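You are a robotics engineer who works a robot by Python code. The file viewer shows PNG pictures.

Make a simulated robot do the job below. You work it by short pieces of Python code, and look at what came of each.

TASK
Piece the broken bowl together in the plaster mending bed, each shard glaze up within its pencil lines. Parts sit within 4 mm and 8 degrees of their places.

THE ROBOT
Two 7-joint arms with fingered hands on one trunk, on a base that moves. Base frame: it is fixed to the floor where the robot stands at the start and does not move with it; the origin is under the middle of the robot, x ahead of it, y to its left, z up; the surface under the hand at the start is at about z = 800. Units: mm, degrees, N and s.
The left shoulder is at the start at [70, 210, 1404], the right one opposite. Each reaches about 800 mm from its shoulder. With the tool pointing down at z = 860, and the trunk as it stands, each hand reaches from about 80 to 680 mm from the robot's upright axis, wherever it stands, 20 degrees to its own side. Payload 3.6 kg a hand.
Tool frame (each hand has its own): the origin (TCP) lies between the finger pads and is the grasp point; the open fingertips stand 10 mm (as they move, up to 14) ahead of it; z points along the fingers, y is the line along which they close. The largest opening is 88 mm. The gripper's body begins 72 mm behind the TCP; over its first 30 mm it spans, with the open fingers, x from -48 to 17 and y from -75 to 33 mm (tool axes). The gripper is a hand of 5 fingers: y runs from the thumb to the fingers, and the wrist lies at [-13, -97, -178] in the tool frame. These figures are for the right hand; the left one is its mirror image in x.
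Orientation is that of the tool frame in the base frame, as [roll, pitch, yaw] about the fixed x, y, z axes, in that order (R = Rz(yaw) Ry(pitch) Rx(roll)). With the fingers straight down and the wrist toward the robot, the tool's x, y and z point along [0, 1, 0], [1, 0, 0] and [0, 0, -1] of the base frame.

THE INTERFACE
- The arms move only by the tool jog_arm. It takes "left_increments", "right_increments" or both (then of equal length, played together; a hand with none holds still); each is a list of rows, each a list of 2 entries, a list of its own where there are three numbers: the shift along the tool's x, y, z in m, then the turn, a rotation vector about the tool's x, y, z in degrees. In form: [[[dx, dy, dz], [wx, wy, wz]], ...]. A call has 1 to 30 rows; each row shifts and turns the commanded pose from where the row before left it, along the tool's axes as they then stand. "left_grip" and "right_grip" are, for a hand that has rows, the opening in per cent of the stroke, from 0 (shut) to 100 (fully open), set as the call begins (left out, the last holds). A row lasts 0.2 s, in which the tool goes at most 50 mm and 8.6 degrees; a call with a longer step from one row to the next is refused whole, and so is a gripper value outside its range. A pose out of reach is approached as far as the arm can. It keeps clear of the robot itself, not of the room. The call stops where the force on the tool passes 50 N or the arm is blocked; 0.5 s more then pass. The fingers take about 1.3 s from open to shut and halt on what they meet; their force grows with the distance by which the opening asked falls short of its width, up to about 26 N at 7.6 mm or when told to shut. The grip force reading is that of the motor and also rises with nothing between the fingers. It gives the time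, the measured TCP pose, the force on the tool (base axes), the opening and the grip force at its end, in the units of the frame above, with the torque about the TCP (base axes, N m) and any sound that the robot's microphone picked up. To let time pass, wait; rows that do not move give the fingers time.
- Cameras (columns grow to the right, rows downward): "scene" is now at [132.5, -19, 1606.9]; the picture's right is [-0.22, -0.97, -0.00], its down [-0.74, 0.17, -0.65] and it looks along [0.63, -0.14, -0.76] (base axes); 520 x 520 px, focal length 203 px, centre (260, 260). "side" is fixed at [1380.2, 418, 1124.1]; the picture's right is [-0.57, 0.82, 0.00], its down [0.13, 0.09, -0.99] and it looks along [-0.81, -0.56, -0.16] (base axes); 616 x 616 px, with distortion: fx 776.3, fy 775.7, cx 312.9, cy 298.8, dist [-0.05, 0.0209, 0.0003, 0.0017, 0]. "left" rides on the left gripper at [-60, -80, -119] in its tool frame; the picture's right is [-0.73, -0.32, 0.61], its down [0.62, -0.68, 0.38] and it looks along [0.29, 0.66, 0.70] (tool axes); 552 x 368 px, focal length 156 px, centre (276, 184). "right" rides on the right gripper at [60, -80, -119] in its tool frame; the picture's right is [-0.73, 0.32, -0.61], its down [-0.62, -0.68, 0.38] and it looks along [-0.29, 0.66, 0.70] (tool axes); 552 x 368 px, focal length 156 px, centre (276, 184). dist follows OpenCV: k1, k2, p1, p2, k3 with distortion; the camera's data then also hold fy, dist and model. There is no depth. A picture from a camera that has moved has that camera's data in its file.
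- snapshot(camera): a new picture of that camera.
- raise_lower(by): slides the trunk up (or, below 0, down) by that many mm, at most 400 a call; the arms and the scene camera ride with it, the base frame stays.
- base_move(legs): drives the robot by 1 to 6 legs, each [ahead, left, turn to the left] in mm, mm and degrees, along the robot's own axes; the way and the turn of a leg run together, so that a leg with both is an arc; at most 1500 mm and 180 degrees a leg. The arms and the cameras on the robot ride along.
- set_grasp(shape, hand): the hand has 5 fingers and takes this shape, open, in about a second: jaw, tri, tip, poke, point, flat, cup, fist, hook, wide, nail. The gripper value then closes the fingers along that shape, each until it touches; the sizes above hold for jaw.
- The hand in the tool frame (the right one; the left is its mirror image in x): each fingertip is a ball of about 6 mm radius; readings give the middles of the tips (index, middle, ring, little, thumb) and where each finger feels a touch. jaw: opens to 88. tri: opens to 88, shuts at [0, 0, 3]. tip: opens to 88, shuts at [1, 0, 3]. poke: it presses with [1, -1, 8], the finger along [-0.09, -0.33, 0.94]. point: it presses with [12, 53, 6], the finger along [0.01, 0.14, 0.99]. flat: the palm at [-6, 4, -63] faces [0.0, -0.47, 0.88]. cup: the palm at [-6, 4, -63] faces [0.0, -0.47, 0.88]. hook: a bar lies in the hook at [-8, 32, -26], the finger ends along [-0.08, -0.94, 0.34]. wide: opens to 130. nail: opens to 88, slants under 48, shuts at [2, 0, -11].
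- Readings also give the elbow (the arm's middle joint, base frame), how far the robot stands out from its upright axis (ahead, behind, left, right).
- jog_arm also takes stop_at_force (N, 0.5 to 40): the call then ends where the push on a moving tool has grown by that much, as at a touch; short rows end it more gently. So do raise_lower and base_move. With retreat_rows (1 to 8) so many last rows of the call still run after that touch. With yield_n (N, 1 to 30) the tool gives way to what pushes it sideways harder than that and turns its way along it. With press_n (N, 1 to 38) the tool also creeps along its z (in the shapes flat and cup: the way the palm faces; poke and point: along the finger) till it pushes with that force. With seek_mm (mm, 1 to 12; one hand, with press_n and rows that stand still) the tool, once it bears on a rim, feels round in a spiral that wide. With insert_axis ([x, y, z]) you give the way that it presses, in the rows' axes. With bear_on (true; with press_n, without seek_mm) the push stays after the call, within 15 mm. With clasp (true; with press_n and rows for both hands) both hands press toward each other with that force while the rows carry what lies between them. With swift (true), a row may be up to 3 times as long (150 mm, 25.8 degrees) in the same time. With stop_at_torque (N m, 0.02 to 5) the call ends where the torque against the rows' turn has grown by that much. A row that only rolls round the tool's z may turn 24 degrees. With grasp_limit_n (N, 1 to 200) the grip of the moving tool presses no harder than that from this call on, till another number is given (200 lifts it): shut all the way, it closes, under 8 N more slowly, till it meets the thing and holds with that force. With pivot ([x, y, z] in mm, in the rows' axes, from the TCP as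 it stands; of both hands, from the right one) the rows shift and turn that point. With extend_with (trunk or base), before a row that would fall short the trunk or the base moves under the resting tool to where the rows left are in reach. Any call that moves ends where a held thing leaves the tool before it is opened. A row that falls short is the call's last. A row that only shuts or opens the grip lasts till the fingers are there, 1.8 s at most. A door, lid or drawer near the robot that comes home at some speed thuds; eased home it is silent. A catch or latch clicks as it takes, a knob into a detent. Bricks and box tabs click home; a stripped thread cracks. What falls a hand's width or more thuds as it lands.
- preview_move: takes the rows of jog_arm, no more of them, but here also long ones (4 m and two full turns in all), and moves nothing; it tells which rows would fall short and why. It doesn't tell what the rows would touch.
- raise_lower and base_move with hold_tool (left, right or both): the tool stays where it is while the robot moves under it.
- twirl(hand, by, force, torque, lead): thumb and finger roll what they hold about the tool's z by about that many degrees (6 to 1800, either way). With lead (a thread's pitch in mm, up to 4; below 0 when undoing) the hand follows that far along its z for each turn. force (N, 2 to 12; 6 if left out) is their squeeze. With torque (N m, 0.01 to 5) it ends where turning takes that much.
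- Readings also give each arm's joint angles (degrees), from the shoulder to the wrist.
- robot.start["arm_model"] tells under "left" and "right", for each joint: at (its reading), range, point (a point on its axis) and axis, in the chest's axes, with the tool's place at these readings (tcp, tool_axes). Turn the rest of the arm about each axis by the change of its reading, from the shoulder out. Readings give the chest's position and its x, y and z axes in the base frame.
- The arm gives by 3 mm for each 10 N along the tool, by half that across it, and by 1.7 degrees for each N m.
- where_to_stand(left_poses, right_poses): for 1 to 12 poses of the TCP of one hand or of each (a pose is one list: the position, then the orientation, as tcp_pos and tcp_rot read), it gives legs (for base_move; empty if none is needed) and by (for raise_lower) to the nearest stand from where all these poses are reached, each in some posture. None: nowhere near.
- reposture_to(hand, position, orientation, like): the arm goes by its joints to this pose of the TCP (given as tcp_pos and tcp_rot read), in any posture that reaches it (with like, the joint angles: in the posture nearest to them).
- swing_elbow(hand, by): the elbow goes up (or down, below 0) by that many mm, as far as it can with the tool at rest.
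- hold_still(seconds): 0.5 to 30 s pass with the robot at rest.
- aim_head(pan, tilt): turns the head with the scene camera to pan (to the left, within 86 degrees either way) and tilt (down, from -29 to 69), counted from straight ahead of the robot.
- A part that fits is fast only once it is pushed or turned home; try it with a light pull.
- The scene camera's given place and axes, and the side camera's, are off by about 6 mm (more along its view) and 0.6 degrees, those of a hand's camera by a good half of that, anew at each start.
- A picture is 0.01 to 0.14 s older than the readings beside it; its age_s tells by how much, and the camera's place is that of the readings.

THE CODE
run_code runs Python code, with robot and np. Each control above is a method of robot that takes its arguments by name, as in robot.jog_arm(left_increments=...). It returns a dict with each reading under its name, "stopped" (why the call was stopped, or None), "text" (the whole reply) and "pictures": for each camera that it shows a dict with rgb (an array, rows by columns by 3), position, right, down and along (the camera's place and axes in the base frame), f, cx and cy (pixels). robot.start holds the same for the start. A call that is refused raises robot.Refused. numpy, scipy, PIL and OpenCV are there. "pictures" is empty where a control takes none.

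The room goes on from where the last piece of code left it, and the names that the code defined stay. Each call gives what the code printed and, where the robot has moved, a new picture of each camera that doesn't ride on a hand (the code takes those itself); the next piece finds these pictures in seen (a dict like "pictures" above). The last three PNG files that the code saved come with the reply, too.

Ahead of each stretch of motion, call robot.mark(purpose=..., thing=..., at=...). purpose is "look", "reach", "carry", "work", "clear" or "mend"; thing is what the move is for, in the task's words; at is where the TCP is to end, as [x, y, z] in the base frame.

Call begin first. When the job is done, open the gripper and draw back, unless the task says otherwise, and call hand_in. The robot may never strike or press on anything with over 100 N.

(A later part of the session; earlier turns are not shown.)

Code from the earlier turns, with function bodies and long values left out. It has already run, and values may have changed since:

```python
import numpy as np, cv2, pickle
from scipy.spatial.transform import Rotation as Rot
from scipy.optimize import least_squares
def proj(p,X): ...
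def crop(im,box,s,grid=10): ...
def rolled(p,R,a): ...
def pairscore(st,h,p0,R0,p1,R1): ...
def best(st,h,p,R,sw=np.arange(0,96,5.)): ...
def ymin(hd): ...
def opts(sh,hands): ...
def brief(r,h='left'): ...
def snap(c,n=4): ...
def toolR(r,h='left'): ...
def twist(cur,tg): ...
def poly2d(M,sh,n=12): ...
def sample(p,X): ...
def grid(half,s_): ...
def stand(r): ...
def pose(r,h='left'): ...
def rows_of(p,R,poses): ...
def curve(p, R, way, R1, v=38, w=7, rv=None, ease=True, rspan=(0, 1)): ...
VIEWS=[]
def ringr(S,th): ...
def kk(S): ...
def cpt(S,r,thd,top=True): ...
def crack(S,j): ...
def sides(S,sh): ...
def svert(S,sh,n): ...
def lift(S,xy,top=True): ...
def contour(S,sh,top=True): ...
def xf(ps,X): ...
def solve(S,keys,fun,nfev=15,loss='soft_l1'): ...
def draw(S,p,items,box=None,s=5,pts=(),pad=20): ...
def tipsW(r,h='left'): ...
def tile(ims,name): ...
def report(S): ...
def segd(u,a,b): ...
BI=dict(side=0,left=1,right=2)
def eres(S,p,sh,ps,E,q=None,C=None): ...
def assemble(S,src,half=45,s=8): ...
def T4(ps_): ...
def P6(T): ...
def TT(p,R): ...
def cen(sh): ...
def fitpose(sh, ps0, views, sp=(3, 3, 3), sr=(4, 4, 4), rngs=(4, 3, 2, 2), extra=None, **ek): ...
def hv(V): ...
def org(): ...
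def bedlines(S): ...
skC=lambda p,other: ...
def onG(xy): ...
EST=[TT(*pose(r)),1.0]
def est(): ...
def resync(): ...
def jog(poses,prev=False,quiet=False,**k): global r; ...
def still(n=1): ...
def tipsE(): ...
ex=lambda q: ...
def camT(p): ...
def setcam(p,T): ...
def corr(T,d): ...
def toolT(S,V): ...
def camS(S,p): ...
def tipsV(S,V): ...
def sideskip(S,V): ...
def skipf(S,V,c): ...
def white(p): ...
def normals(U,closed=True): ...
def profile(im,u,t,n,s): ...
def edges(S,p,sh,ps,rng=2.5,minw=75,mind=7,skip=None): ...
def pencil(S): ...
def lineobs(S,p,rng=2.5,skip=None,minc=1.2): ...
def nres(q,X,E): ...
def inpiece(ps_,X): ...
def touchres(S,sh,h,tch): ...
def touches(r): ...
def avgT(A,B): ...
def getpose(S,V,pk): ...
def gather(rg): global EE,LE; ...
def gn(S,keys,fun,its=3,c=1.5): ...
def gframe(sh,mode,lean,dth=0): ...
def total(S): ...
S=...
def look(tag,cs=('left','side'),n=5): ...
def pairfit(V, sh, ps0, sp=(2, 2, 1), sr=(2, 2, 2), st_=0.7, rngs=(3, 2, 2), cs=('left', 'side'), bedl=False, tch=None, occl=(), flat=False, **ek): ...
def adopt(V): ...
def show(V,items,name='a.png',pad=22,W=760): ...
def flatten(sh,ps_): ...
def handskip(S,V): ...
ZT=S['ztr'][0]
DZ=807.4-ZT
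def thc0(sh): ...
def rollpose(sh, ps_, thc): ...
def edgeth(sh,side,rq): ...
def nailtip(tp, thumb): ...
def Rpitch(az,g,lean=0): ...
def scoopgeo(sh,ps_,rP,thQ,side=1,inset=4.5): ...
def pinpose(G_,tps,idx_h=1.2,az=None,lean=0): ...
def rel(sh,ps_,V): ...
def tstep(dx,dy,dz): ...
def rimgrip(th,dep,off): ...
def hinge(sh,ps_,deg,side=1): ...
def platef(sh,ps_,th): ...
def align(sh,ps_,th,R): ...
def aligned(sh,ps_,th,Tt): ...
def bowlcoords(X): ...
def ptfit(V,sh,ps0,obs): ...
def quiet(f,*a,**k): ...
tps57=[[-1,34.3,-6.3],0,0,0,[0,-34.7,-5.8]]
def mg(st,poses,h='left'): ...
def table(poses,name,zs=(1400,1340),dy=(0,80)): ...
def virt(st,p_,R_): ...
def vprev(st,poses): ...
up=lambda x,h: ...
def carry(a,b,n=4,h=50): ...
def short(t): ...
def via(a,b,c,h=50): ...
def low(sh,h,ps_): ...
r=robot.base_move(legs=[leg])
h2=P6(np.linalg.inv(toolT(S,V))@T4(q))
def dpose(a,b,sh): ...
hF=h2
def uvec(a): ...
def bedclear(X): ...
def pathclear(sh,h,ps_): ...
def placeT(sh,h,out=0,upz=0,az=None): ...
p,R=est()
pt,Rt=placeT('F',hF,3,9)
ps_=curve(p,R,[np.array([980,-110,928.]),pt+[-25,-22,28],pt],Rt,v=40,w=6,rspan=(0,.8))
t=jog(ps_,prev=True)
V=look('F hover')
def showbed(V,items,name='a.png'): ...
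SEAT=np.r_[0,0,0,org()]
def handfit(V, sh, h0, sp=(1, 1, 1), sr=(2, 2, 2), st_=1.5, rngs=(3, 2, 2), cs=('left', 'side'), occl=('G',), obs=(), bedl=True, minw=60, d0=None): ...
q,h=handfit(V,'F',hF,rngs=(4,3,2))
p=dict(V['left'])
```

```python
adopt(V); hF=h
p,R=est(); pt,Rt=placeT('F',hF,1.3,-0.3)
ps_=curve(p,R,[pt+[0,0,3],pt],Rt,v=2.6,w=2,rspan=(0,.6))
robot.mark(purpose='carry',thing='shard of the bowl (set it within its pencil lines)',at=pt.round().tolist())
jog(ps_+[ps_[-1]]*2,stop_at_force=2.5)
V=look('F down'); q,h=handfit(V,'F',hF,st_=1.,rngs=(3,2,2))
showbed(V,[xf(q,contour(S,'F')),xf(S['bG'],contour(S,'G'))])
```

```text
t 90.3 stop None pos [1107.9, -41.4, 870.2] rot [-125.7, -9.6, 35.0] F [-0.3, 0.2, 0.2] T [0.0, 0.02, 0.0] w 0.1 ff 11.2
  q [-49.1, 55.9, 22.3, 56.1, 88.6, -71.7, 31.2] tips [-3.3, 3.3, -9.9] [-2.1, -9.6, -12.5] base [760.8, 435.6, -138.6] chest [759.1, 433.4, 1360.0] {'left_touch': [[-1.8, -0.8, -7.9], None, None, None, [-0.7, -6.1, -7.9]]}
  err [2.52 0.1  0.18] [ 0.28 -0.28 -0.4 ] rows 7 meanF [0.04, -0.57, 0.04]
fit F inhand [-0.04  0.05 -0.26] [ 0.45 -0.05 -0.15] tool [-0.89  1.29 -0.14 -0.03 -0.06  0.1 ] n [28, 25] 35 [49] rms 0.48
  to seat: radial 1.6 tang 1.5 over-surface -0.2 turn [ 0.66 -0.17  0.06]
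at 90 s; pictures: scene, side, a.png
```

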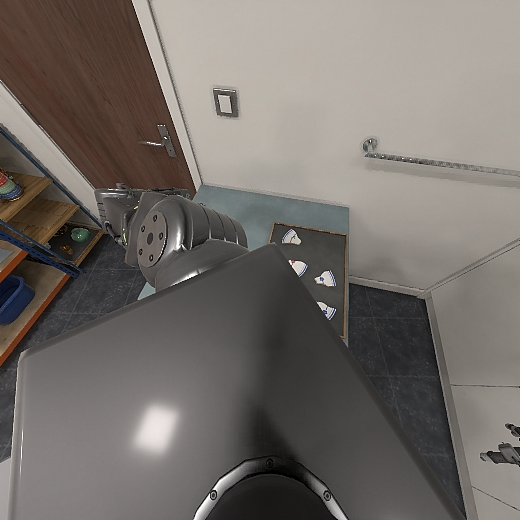

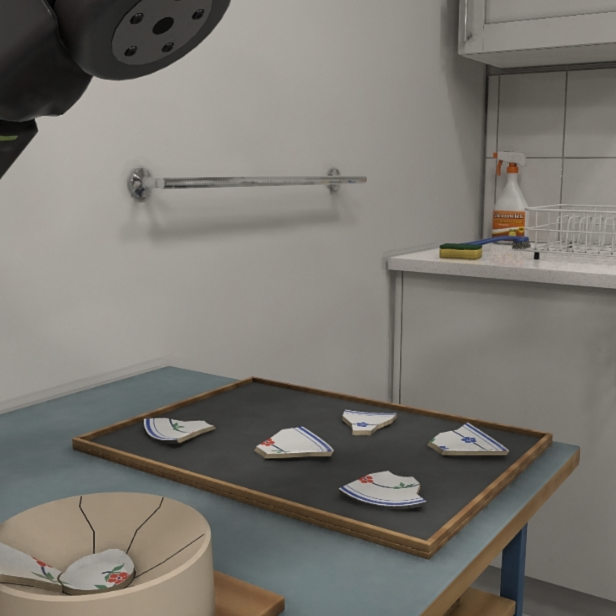

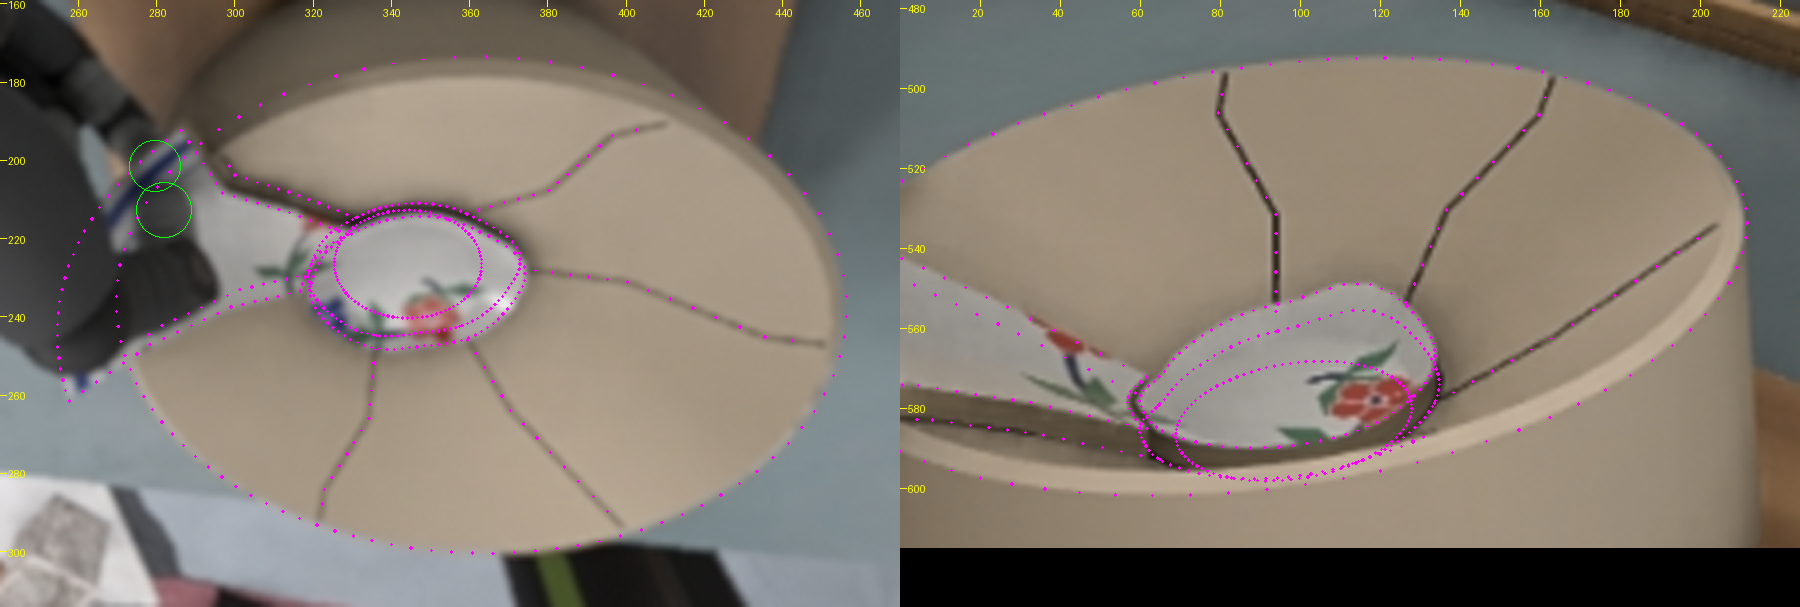

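```python
p=dict(V['side']); p['rgb']=p['rgb']*1.5; a=draw(S,p,[xf(q,contour(S,'F')),xf(q,contour(S,'F',False))],(0,535,85,605),10); b=crop(p['rgb'],(0,535,85,605),10); tile([a,b],'a.png')
p=dict(V['left']); p['rgb']=p['rgb']*1.5; a=draw(S,p,[xf(q,contour(S,'F')),xf(q,contour(S,'F',False))],(250,180,350,270),8.5); b=crop(p['rgb'],(250,180,350,270),8.5); tile([a,b],'b.png')
```

```text
at 90 s; pictures: a.png, b.png
```

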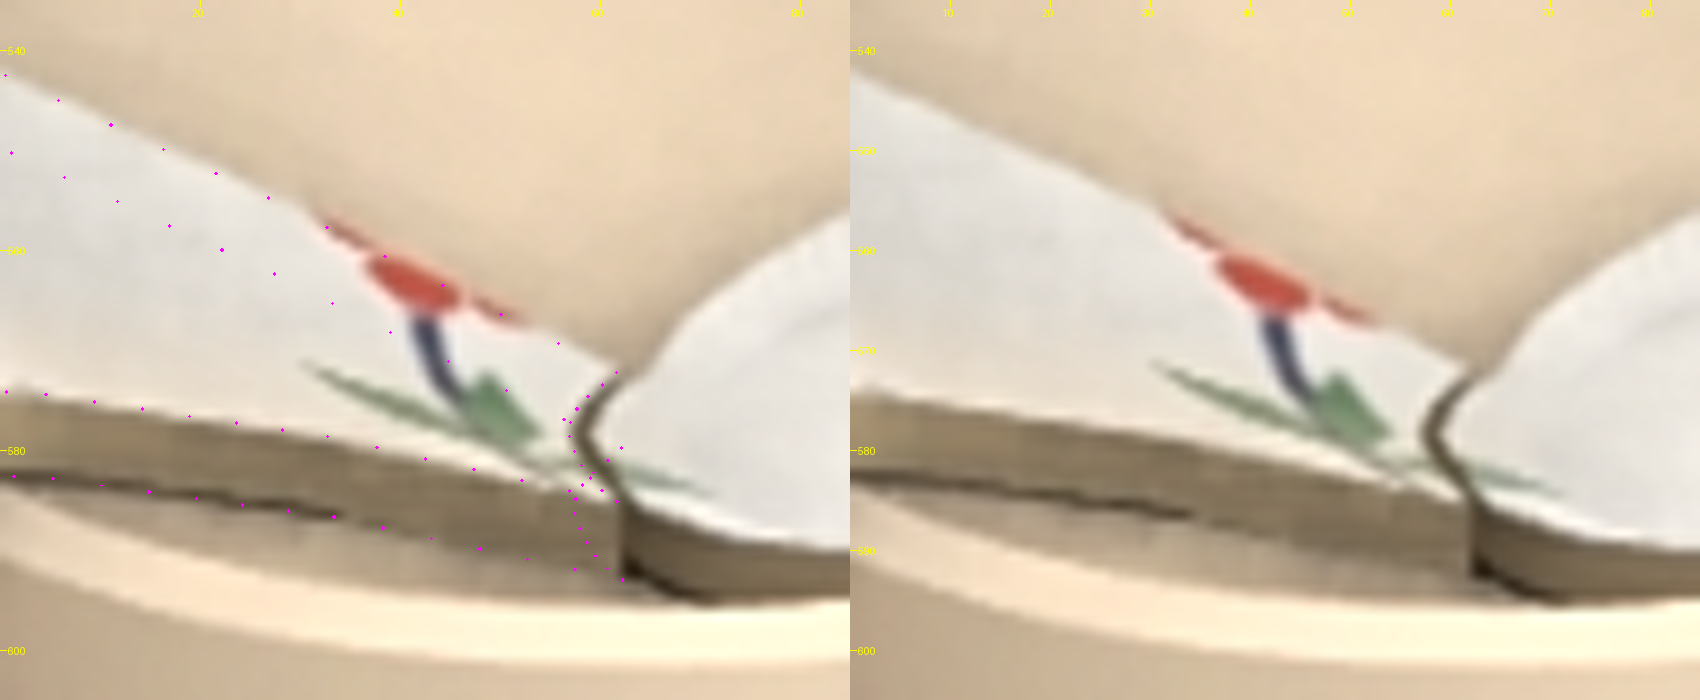

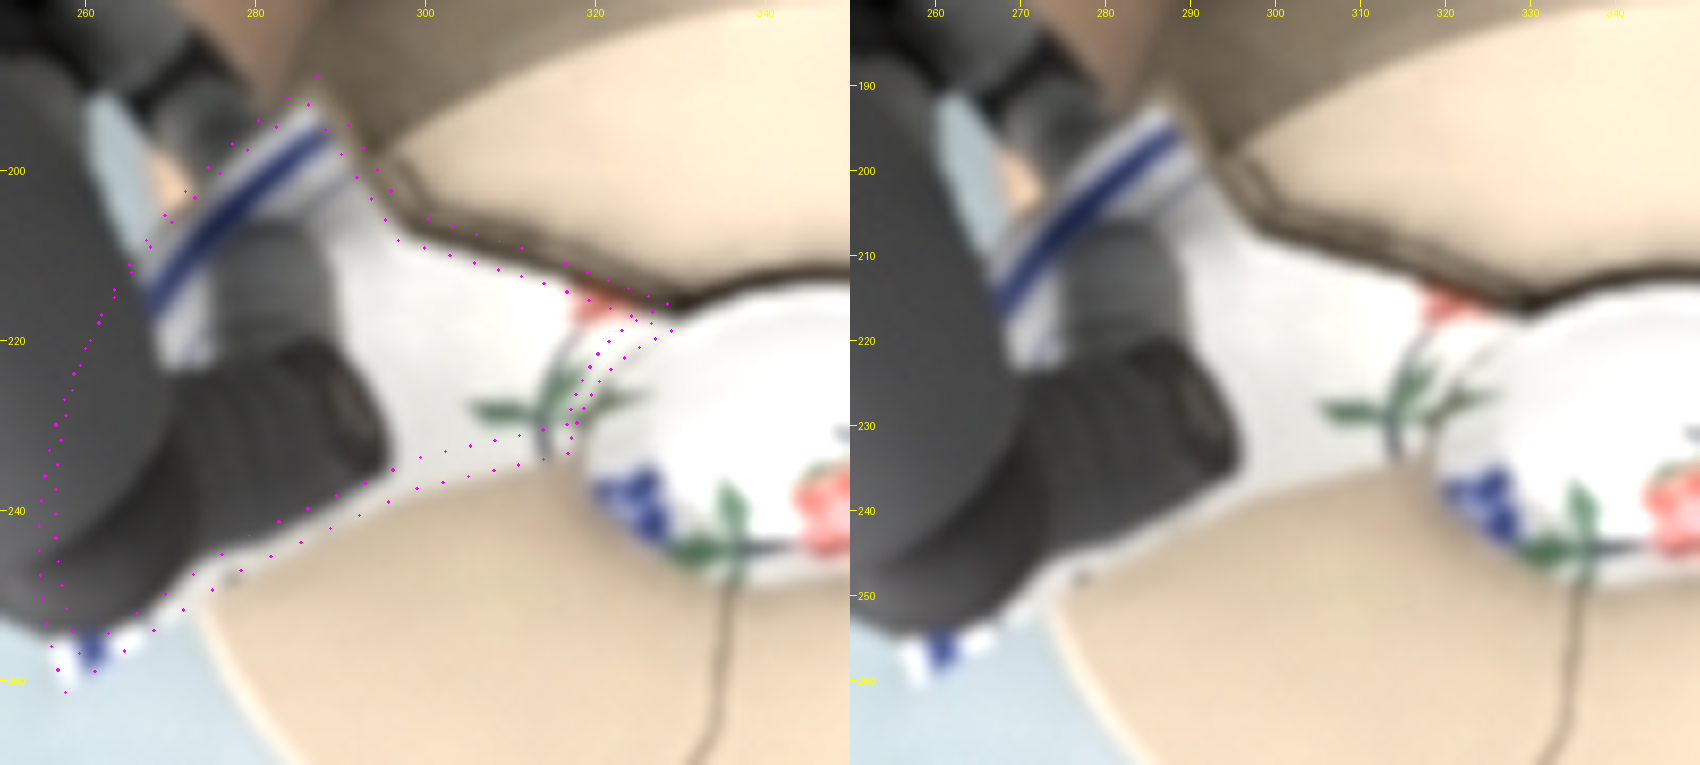

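```python
adopt(V); hF=h
p,R=est(); pt,Rt=placeT('F',hF,0.7,-0.9); print(pt-p)
robot.mark(purpose='carry',thing='shard of the bowl (set it within its pencil lines)',at=pt.round().tolist())
jog([((p+pt)/2+[0,0,.3],Rt),(pt,Rt),(pt,Rt),(pt,Rt)],stop_at_force=2.5)
V=look('F down2'); q,h=handfit(V,'F',hF,st_=1.,rngs=(3,2,2))
def zoom(V,items,bl,bs,name='a.png'):
    ims=[]
    for cc,b in (('left',bl),('side',bs)):
        p=dict(V[cc]); p['rgb']=p['rgb']*1.35; ims.append(draw(S,p,items,b,min(850/(b[2]-b[0]),750/(b[3]-b[1]))))
    tile(ims,name)
zoom(V,[xf(q,contour(S,'F'))],(250,180,350,270),(0,535,85,605))
for W_ in VIEWS[-16:]:
    x=W_['r']; print(W_['tag'],x['time'],x['left_tcp_pos'],x['left_tcp_rot'],x['left_contact_force'],x['left_gripper_width'],x['left_finger_force'],x['left_fingertips'][0],x['left_fingertips'][4],x.get('left_touch'))
```

```text
[-1.48 -0.88 -1.04]
t 91.3 stop None pos [1106.7, -42.3, 867.6] rot [-126.0, -8.9, 35.4] F [1.0, 1.2, 1.0] T [-0.02, 0.01, 0.0] w 0.1 ff 10.3
  q [-49.1, 55.7, 22.6, 56.3, 88.7, -71.4, 31.2] tips [-3.3, 3.3, -9.9] [-2.1, -9.6, -12.5] base [760.8, 435.6, -138.6] chest [759.1, 433.6, 1360.0] {'left_touch': [[-1.0, -0.4, -7.9], None, None, None, [-0.6, -5.6, -7.7]]}
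  err [ 1.91 -1.26 -1.3 ] [0.04 0.29 0.16] rows 4 meanF [0.05, 0.49, 1.33]
fit F inhand [-0.07 -0.28 -0.34] [-0.03  0.37 -0.02] tool [-1.57  1.02  1.4  -0.05  0.    0.02] n [27, 23] 35 [48] rms 0.67
  to seat: radial 0.6 tang -0.6 over-surface -0.0 turn [ 0.22  0.11 -0.11]
liftF2 61.8 [557.8, -207.9, 821.2] [-179.9, 8.2, 40.8] [0.3, -0.6, -0.3] 68.5 4.3 [0.1, 37.2, 3.8] [0.2, -37.8, 3.3] [[0.3, 33.1, 5.1], None, None, None, [4.3, -40.7, 9.1]]
liftF3 62.9 [558.5, -209.7, 825.6] [-180.0, 8.2, 40.6] [-0.1, 0.1, 0.0] 46.1 0.0 [0.7, 28.8, 3.0] [0.8, -30.6, 2.1] None
nail88 65.4 [558.6, -209.7, 825.7] [-180.0, 8.2, 40.6] [0.9, -0.1, 0.6] 79.4 0.1 [-0.4, 45.0, 3.2] [-0.9, -47.4, 1.8] None
nail48 68.7 [558.6, -209.7, 825.7] [-180.0, 8.2, 40.6] [0.2, 0.4, -0.7] 48.0 0.1 [0.3, 28.5, -10.2] [-0.1, -29.9, -10.8] None
hoverF_s 71.6 [561.4, -224.2, 829.7] [-176.5, -0.1, -13.5] [0.4, 0.2, -0.4] 56.7 0.0 [0.0, 34.3, -6.3] [-0.3, -34.7, -5.8] None
pinF 73.8 [561.2, -220.7, 811.8] [-177.0, 0.1, -13.9] [0.6, -0.3, 2.6] 57.0 0.0 [0.0, 34.3, -6.3] [-0.2, -35.7, -5.9] [None, None, None, None, [3.9, -34.1, 1.3]]
scoop1 74.6 [561.7, -213.8, 810.1] [-176.7, 0.0, -13.9] [0.6, 3.2, 7.7] 36.9 6.9 [-1.1, 22.2, -7.5] [0.4, -28.5, -7.8] [[0.2, 25.7, -14.2], None, None, None, [4.4, -24.5, -0.4]]
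scoop2 76.0 [565.2, -209.6, 816.6] [-164.4, 0.1, -13.7] [-0.1, -0.2, -1.5] 39.6 0.0 [-1.2, 24.6, -11.4] [-0.1, -26.0, -10.8] [[0.2, 22.9, -14.1], [4.3, 24.5, -20.0], None, None, None]
scoop3 77.9 [558.7, -203.2, 841.7] [-142.1, 30.0, 6.6] [0.0, -0.3, -1.2] 40.2 0.1 [-1.0, 25.7, -10.5] [-0.1, -26.0, -10.8] None
F lean 77.9 [558.7, -203.2, 841.7] [-142.1, 30.0, 6.6] [0.0, -0.3, -1.2] 40.2 0.1 [-1.0, 25.7, -10.5] [-0.1, -26.0, -10.8] None
F pinch 80.1 [555.9, -217.3, 833.3] [-142.2, 30.0, 6.7] [0.9, -0.4, -0.4] 1.7 4.2 [-3.1, 4.2, -10.9] [-2.2, -11.7, -12.9] [[-2.2, 0.8, -11.7], None, None, None, [1.2, -7.5, -6.0]]
F lift 81.9 [556.3, -210.1, 859.8] [-142.3, 30.0, 6.5] [-0.2, 0.2, 0.4] 0.1 10.7 [-3.8, 3.3, -10.9] [-2.5, -11.7, -10.8] [[-1.3, -2.7, -8.1], None, None, None, [-1.3, -7.3, -8.7]]
F carry 86.1 [831.3, -146.5, 929.6] [-134.5, 17.2, 18.9] [-0.7, 0.2, -0.2] 0.1 11.0 [-3.3, 3.3, -9.9] [-1.9, -10.9, -12.8] [[-0.9, -0.9, -7.1], None, None, None, [-0.7, -5.8, -8.5]]
F hover 88.7 [1108.1, -43.6, 879.9] [-126.5, -7.9, 36.6] [0.8, -0.2, 0.1] 0.1 11.0 [-3.3, 3.3, -9.9] [-2.1, -9.6, -12.5] [[-1.1, -1.1, -8.4], None, None, None, [-1.3, -5.9, -8.2]]
F down 90.3 [1107.9, -41.4, 870.2] [-125.7, -9.6, 35.0] [-0.3, 0.2, 0.2] 0.1 11.2 [-3.3, 3.3, -9.9] [-2.1, -9.6, -12.5] [[-1.8, -0.8, -7.9], None, None, None, [-0.7, -6.1, -7.9]]
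F down2 91.3 [1106.7, -42.3, 867.6] [-126.0, -8.9, 35.4] [1.0, 1.2, 1.0] 0.1 10.3 [-3.3, 3.3, -9.9] [-2.1, -9.6, -12.5] [[-1.0, -0.4, -7.9], None, None, None, [-0.6, -5.6, -7.7]]
at 91 s; pictures: scene, side, a.png
```

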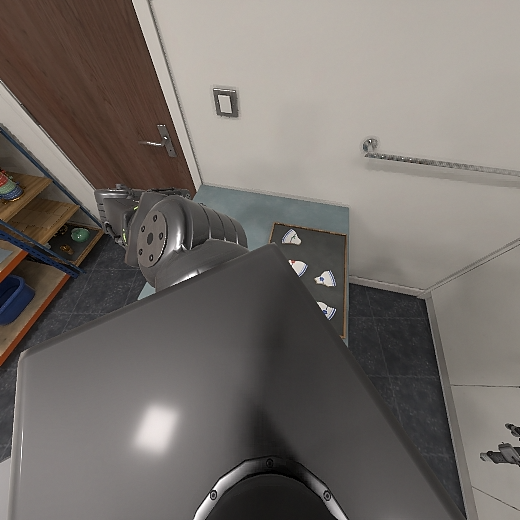

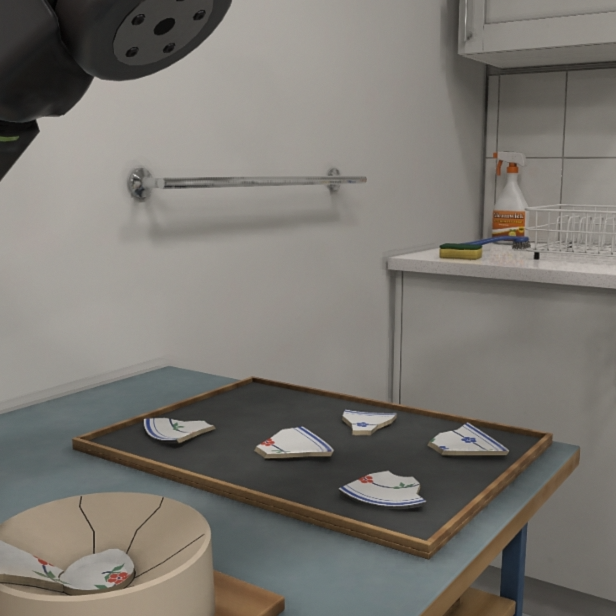

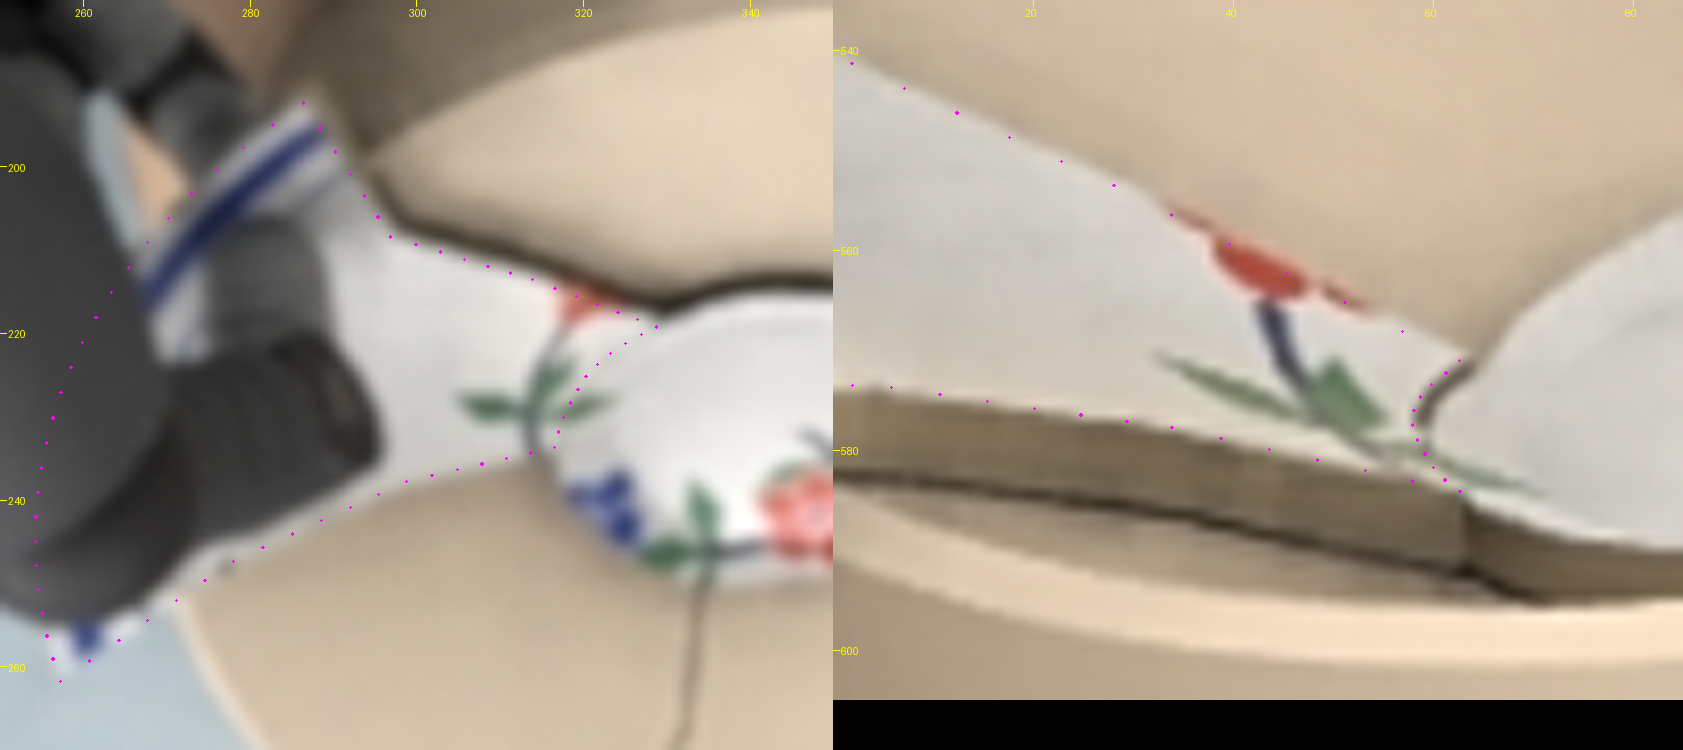

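```python
adopt(V); S['bF']=q.copy(); p,R=est()
ret=[(p,R),(p,R)]+[(p+R@np.array([0,0,-d])+[0,0,u],R) for d,u in ((5,0),(15,0),(26,4),(33,14))]
t=jog(ret,prev=True); print(t[:200]); assert t.startswith('every')
robot.mark(purpose='clear',thing='shard of the bowl',at=ret[-1][0].round().tolist())
jog(ret,left_grip=30,grasp_limit_n=200)
V=look('F released'); 
def seatfit(V,sh,others,ps0=None,cs=('left','side'),rngs=(3,2,2),st_=1.5,minw=60,obs=()):
    ps0=S['b'+sh] if ps0 is None else ps0; c=cen(sh); T0=T4(ps0); cw=xf(ps0,c[None])[0]; C=contour(S,sh); Cb=contour(S,sh,False); d=np.zeros(12); S2=dict(S); PX=np.vstack(pencil(S)); o_=org()
    def mk(d):
        R=Rot.from_rotvec(np.radians(d[3:6])).as_matrix(); S2[V['id']]=d[6:]; return P6(TT(cw+d[:3]-R@cw,R)@T0)
    def polyskip(p,items,m):
        pgs=[proj(camS(S2,p),X).astype(np.float32) for X in items]; return lambda u:any(cv2.pointPolygonTest(pg,(float(u[0]),float(u[1])),True)>-m for pg in pgs)
    OC=[xf(S['b'+k],contour(S,k)) for k in others]
    for rg in rngs:
        q=mk(d); Es=[]
        for cc in cs:
            s1=skipf(S2,V,cc); s4=polyskip(V[cc],OC,2); Es.append(edges(S2,V[cc],sh,q,rg,skip=lambda i,u:s1(i,u) or s4(u),minw=minw,mind=5))
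        s1=skipf(S2,V,'left'); s2=polyskip(V['left'],[xf(q,C),xf(q,Cb)]+OC,6); LEn=lineobs(S2,V['left'],rg,lambda i,u:s1(i,u) or s2(u)); OE=[]
        for j,k in enumerate(others):
            s3=polyskip(V['left'],[xf(q,C),xf(q,Cb)]+OC[:j]+OC[j+1:],3); OE.append(edges(S2,V['left'],k,S['b'+k],rg,skip=lambda i,u:s1(i,u) or s3(u)))
        def fn(d):
            q=mk(d); X=xf(q,C); o=[d/np.r_[[2]*3,[2]*3,[st_]*3,[.2]*3]]; cm={cc:camS(S2,V[cc]) for cc in set(cs)|{'left'}}
            for cc,E in zip(cs,Es): o.append((nres(cm[cc],X,E)+S['bias'][BI[cc]])/.7)
            o.append(nres(cm['left'],PX,LEn)/.5)
            for Xo,E in zip(OC,OE): o.append((nres(cm['left'],Xo,E)+S['bias'][1]*.5)/1.)
            for cc,n,uv in obs: o.append((proj(cm[cc],xf(q,svert(S,sh,n)[None]))[0]-np.array(uv))/.4)
            B=xf(q,Cb[[0,6,12,48,54,60]])-o_; o.append((B[:,2]-(np.hypot(B[:,0],B[:,1])-20)*kk(S))/.5)
            return np.concatenate(o)
        s_=least_squares(fn,d,loss='cauchy',f_scale=1.5); d=s_.x
    q=mk(d); S[V['id']]=d[6:].copy(); e,w=dpose(q,SEAT,sh); u=uvec(thc0(sh))
    print('seat',sh,'tool',d[6:],'n',[len(E) for E in Es],len(LEn),[len(e) for e in OE],'rms %.2f'%np.sqrt(np.mean(s_.fun**2)),'| radial %.1f tang %.1f over %.1f'%(e@u,e@np.cross([0,0,1],u),e[2]-kk(S)*(e@u)),'turn',w)
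    return q
q=seatfit(V,'F',('G',)); showbed(V,[xf(q,contour(S,'F')),xf(S['bG'],contour(S,'G'))])
```

```text
every row is in reach
left fingertips at the last pose, as now bent (base frame): [[1122.0, -77.0, 905.0], [1143.0, -97.0, 933.0], [1155.0, -92.0, 941.0], [1166.0, -90.0, 944.0], [1117.0, -73.0, 916.0
t 94.1 stop None pos [1120.0, -67.1, 899.5] rot [-126.0, -8.9, 35.5] F [-0.8, 0.5, -0.4] T [0.01, -0.02, -0.03] w 26.4 ff 0.1
  q [-49.8, 59.1, 25.9, 52.7, 90.6, -75.5, 28.4] tips [-1.4, 19.4, -11.2] [-1.4, -20.2, -11.2] base [760.8, 435.6, -138.6] chest [759.3, 433.2, 1359.9] {}
  err [ 2.63 -2.22 -2.82] [-0.03 -0.    0.09] rows 6 meanF None
seat F tool [-1.95  1.28  0.15 -0.04  0.04 -0.  ] n [28, 17] 33 [49] rms 0.49 | radial 0.4 tang -0.7 over -0.1 turn [-0.15  0.17 -0.74]
at 94 s; pictures: scene, side, a.png
```

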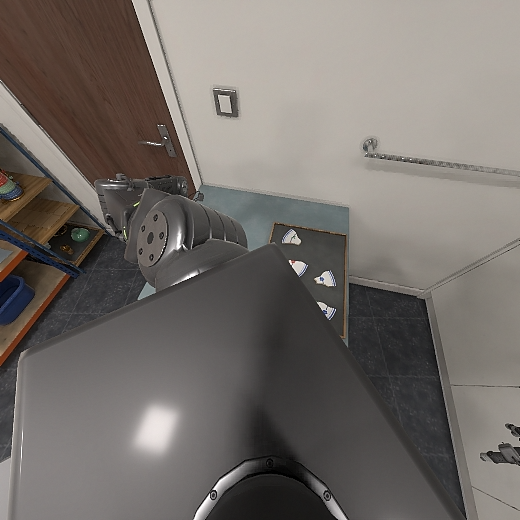

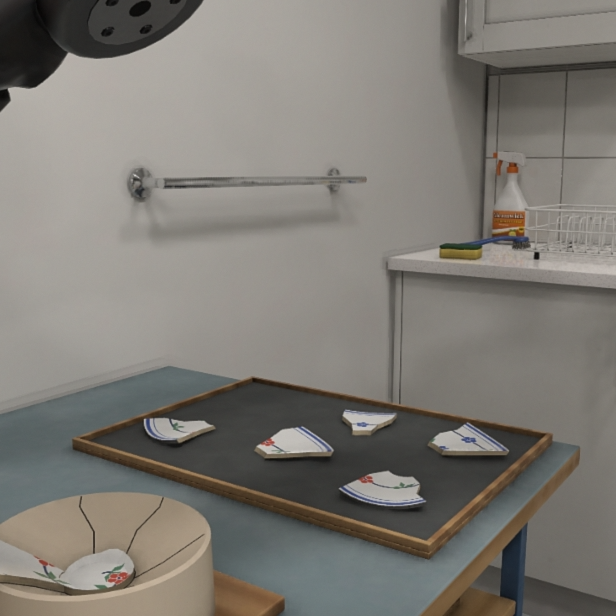

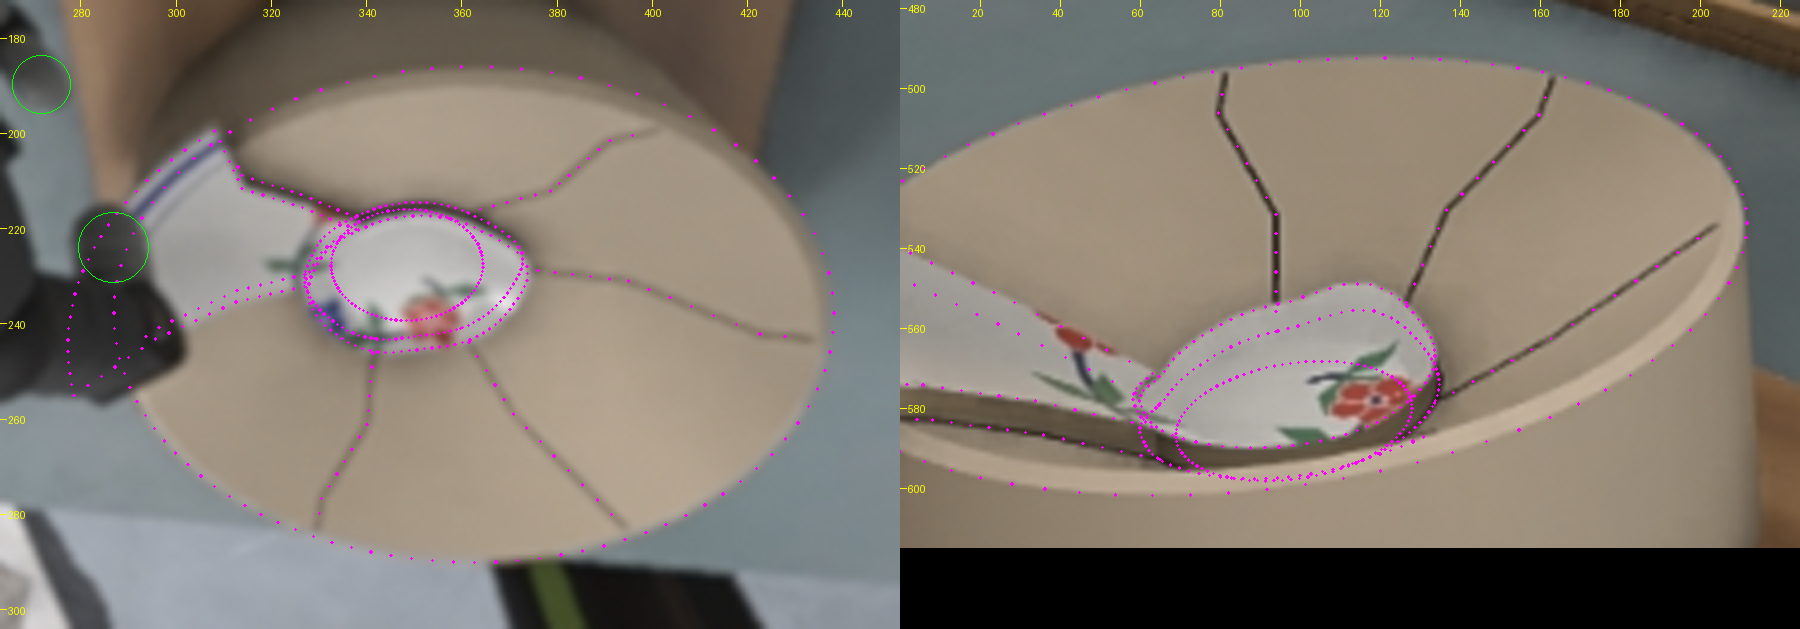

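```python
S['bF']=q.copy(); adopt(V); pickle.dump(S,open('S.pkl','wb'))
pC=pairfit(V,'C',S['pC'],cs=('side',),flat=True,sp=(1.5,1.5,.5),sr=(2,2,2)); S[V['id']]=np.zeros(6)
def scoopplan(sh,ps_,tps=None,dQ=40,rP=62):
    thP=edgeth(sh,1,rP)-np.degrees(5/rP); rl,tl,rr,tr=sides(S,sh); thQ=max(thP-dQ,tr[3]+7)
    G_=scoopgeo(sh,ps_,rP,thQ,1,5); p1,R1,g=pinpose(G_,tps57 if tps is None else tps,1.8); G_.update(p=p1,R=R1,g=g,thQ=thQ); return G_
GC=scoopplan('C',pC); print(GC['p'],GC['g'],GC['P'])
p,R=est(); ph=GC['p']+[0,0,17]
ps_=curve(p,R,[np.array([1070,-135,918.]),np.array([850,-225,885.]),ph+[8,0,14],ph],GC['R'],v=44,w=7.5,rspan=(0,.85))
t=jog(ps_,prev=True); print(len(ps_),t[:200]); assert t.startswith('every')
robot.mark(purpose='reach',thing='shard of the bowl',at=ph.round().tolist())
jog(ps_,left_grip=65)
V=look('C hover'); pC=pairfit(V,'C',pC,flat=True,st_=1.2); rel('C',pC,V); show(V,[xf(pC,contour(S,'C'))])
```

```text
fit C shift [ 0.1   0.15 -0.08] turn [ 0.27 -0.07 -0.45] tool [0. 0. 0. 0. 0. 0.] n [61]  rms 0.24
thP 482.7 D 65.3 az -73.0 off-radial 38.0 gap 10.0
[ 746.13 -233.45  812.3 ] 3.059589082048226 [ 736.71 -202.55  813.73]
14 every row is in reach
left fingertips at the last pose, as now bent (base frame): [[751.0, -252.0, 842.0], [753.0, -230.0, 872.0], [766.0, -224.0, 878.0], [774.0, -220.0, 884.0], [739.0, -215.0, 845.0
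t 97.4 stop None pos [746.7, -233.4, 831.9] rot [-177.0, -0.1, 16.8] F [-0.6, -1.2, 0.9] T [0.0, 0.01, 0.0] w 56.7 ff 0.0
  q [8.7, 42.6, -21.7, 70.7, 9.8, -61.2, 83.3] tips [-0.4, 34.0, -6.7] [-0.8, -35.5, -5.6] base [760.8, 435.6, -138.6] chest [757.3, 433.2, 1359.6] {}
  err [0.57 0.05 2.6 ] [-0.03 -0.11 -0.15] rows 14 meanF None
fit C shift [0.07 0.21 0.04] turn [-0.   -0.07  0.41] tool [-0.47  0.05 -0.73  0.   -0.   -0.01] n [40, 57]  rms 0.29
index: th 80.9 depth -11.3 height 25.8 | thumb: th 131.7 depth 28.6 height 26.3 | low line 98.8 tilt 31.7 tips over tray [28.06 30.63]
at 97 s; pictures: scene, side, a.png
```

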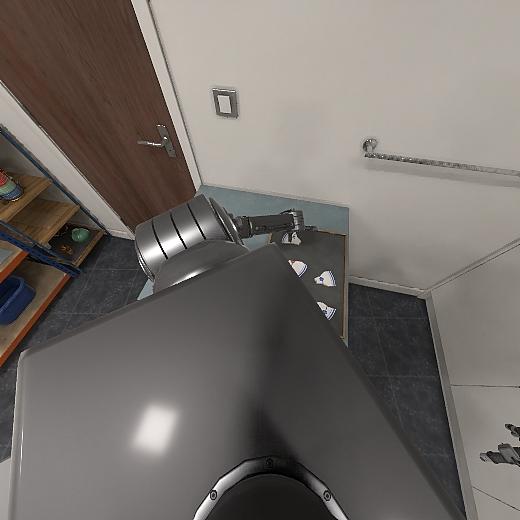

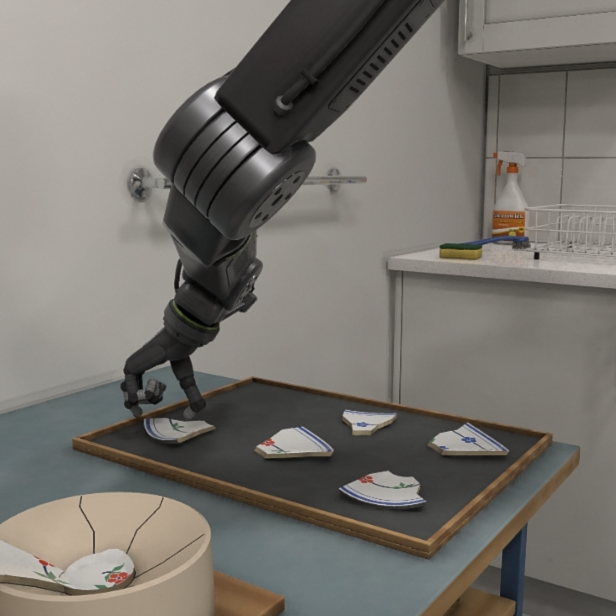

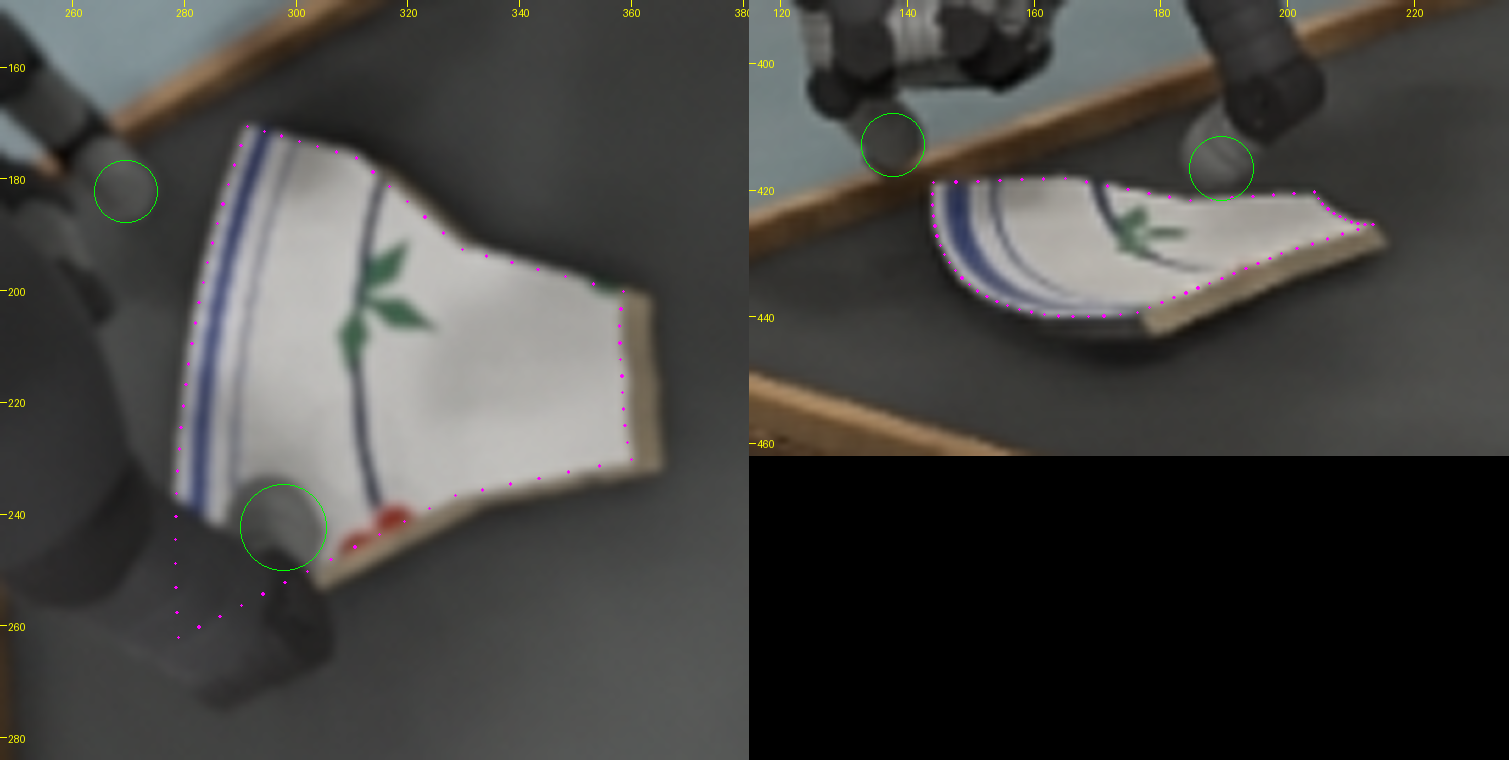

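```python
adopt(V); GC=scoopplan('C',pC,r['left_fingertips']); p,R=est(); pt=GC['p']+[0,0,-2.8]; print(pt-p)
ps_=curve(p,R,[GC['p']+[0,0,7],pt],GC['R'],v=5,w=3,rspan=(0,.5))
robot.mark(purpose='reach',thing='shard of the bowl (tip its rim up)',at=pt.round().tolist())
jog(ps_+[ps_[-1]],stop_at_force=4.5)
V=look('C pin'); pC1=pairfit(V,'C',GC['pr'],sp=(2,2,1),sr=(4,4,3),rngs=(4,3,2)); rel('C',pC1,V); show(V,[xf(pC1,contour(S,'C'))])
print(bowlcoords(inpiece(pC1,toolT(S,V)[:3,3]-[0,0,DZ]+np.array([t for t in r['left_touch'] if t])@toolT(S,V)[:3,:3].T)), 'gap',xf(pC1,cpt(S,S['m'][0],GC['thQ'],False)[None])[0,2]-ZT)
```

```text
thP 482.7 D 65.3 az -72.6 off-radial 38.0 gap 10.0
[  0.65  -0.1  -21.23]
t 99.1 stop None pos [747.7, -232.6, 810.8] rot [-176.3, -0.1, 17.2] F [-0.5, -0.4, 2.2] T [0.08, 0.04, 0.02] w 56.7 ff 0.0
  q [10.3, 40.2, -22.4, 65.2, 8.8, -58.0, 83.0] tips [-0.4, 34.0, -6.7] [-0.8, -35.5, -5.6] base [760.8, 435.6, -138.6] chest [757.3, 433.5, 1359.6] {'left_touch': [None, None, None, None, [2.4, -34.3, 0.9]]}
  err [0.42 1.18 1.47] [ 0.06 -0.09 -0.16] rows 7 meanF None
fit C shift [-0.08 -0.03 -0.11] turn [ 0.01  0.44 -0.05] tool [ 0.09 -0.01 -0.05 -0.   -0.   -0.01] n [32, 32]  rms 0.31
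index: th 83.8 depth -11.8 height -3.2 | thumb: th 124.8 depth 29.8 height 10.5 | low line 120.8 tilt 32.2 tips over tray [ 7.14 10.45]
[[124.77  26.47   3.98  64.9   32.44]] gap 9.740421386799085
at 99 s; pictures: scene, side, a.png
```

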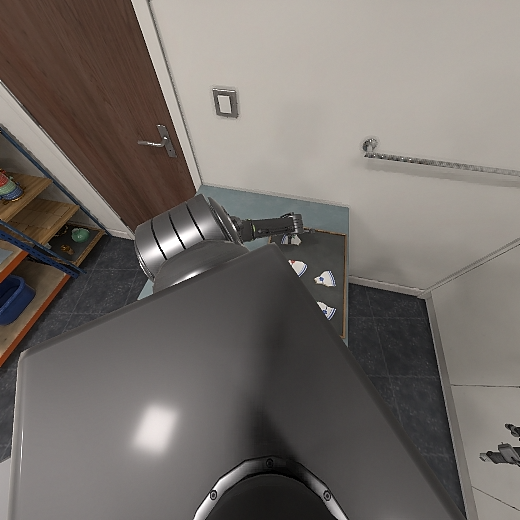

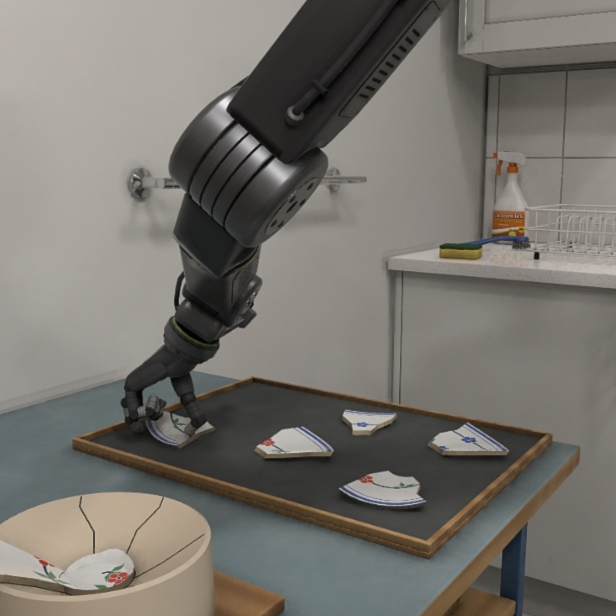

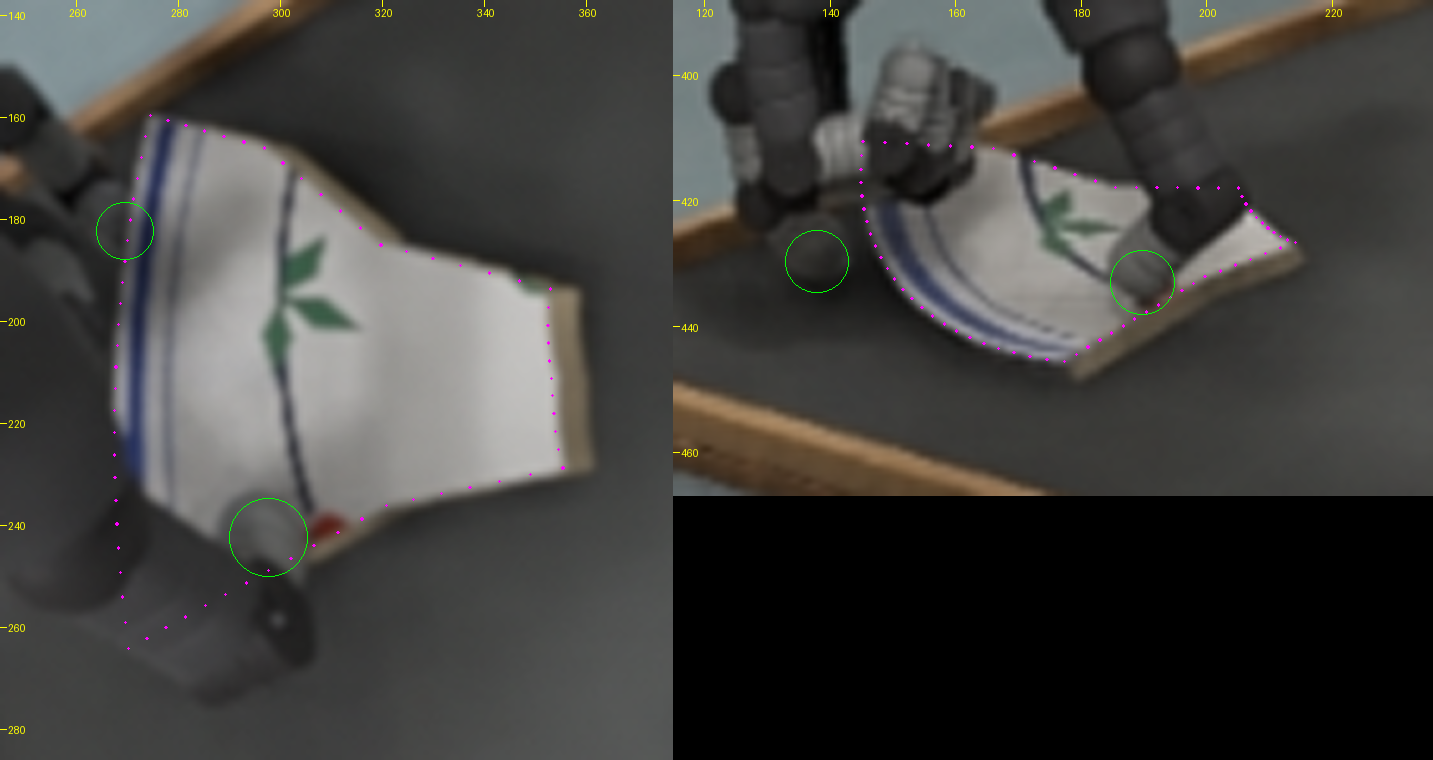

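```python
adopt(V); cmd0=est()
robot.mark(purpose='reach',thing='shard of the bowl (index under its rim)',at=tstep(0,-4.5,4.0)[0].round().tolist())
cmd1=tstep(0,-4.5,4.0)
jog([cmd1],left_grip=60,grasp_limit_n=200)
V=look('C tuck'); pC2=pairfit(V,'C',pC1,sp=(3,3,2),sr=(4,4,4),rngs=(4,3,2)); rel('C',pC2,V); show(V,[xf(pC2,contour(S,'C'))])
print(toolT(S,V)[:3,3]-cmd1[0])
```

```text
t 99.9 stop None pos [745.6, -229.5, 808.8] rot [-176.4, -0.1, 17.3] F [0.0, -0.2, 6.5] T [0.16, 0.0, 0.0] w 38.1 ff 6.1
  q [10.0, 39.9, -22.5, 65.6, 8.5, -58.3, 83.4] tips [-0.2, 22.5, -8.3] [0.5, -22.9, -8.8] base [760.8, 435.7, -138.6] chest [758.1, 434.1, 1360.1] {'left_touch': [[-3.3, 18.9, -8.4], None, None, None, [2.9, -19.1, -2.3]]}
  err [-0.3  -0.51  2.49] [-0.02 -0.06 -0.02] rows 1 meanF None
fit C shift [-5.7   1.52  0.35] turn [ -1.29   0.52 -10.73] tool [-0.23  0.57 -0.34 -0.   -0.   -0.01] n [23, 32]  rms 0.53
index: th 94.5 depth -6.3 height 3.0 | thumb: th 118.8 depth 24.6 height 12.1 | low line 123.3 tilt 32.5 tips over tray [ 8.25 11.7 ]
[-0.66  0.12  2.52]
at 100 s; pictures: scene, side, a.png
```

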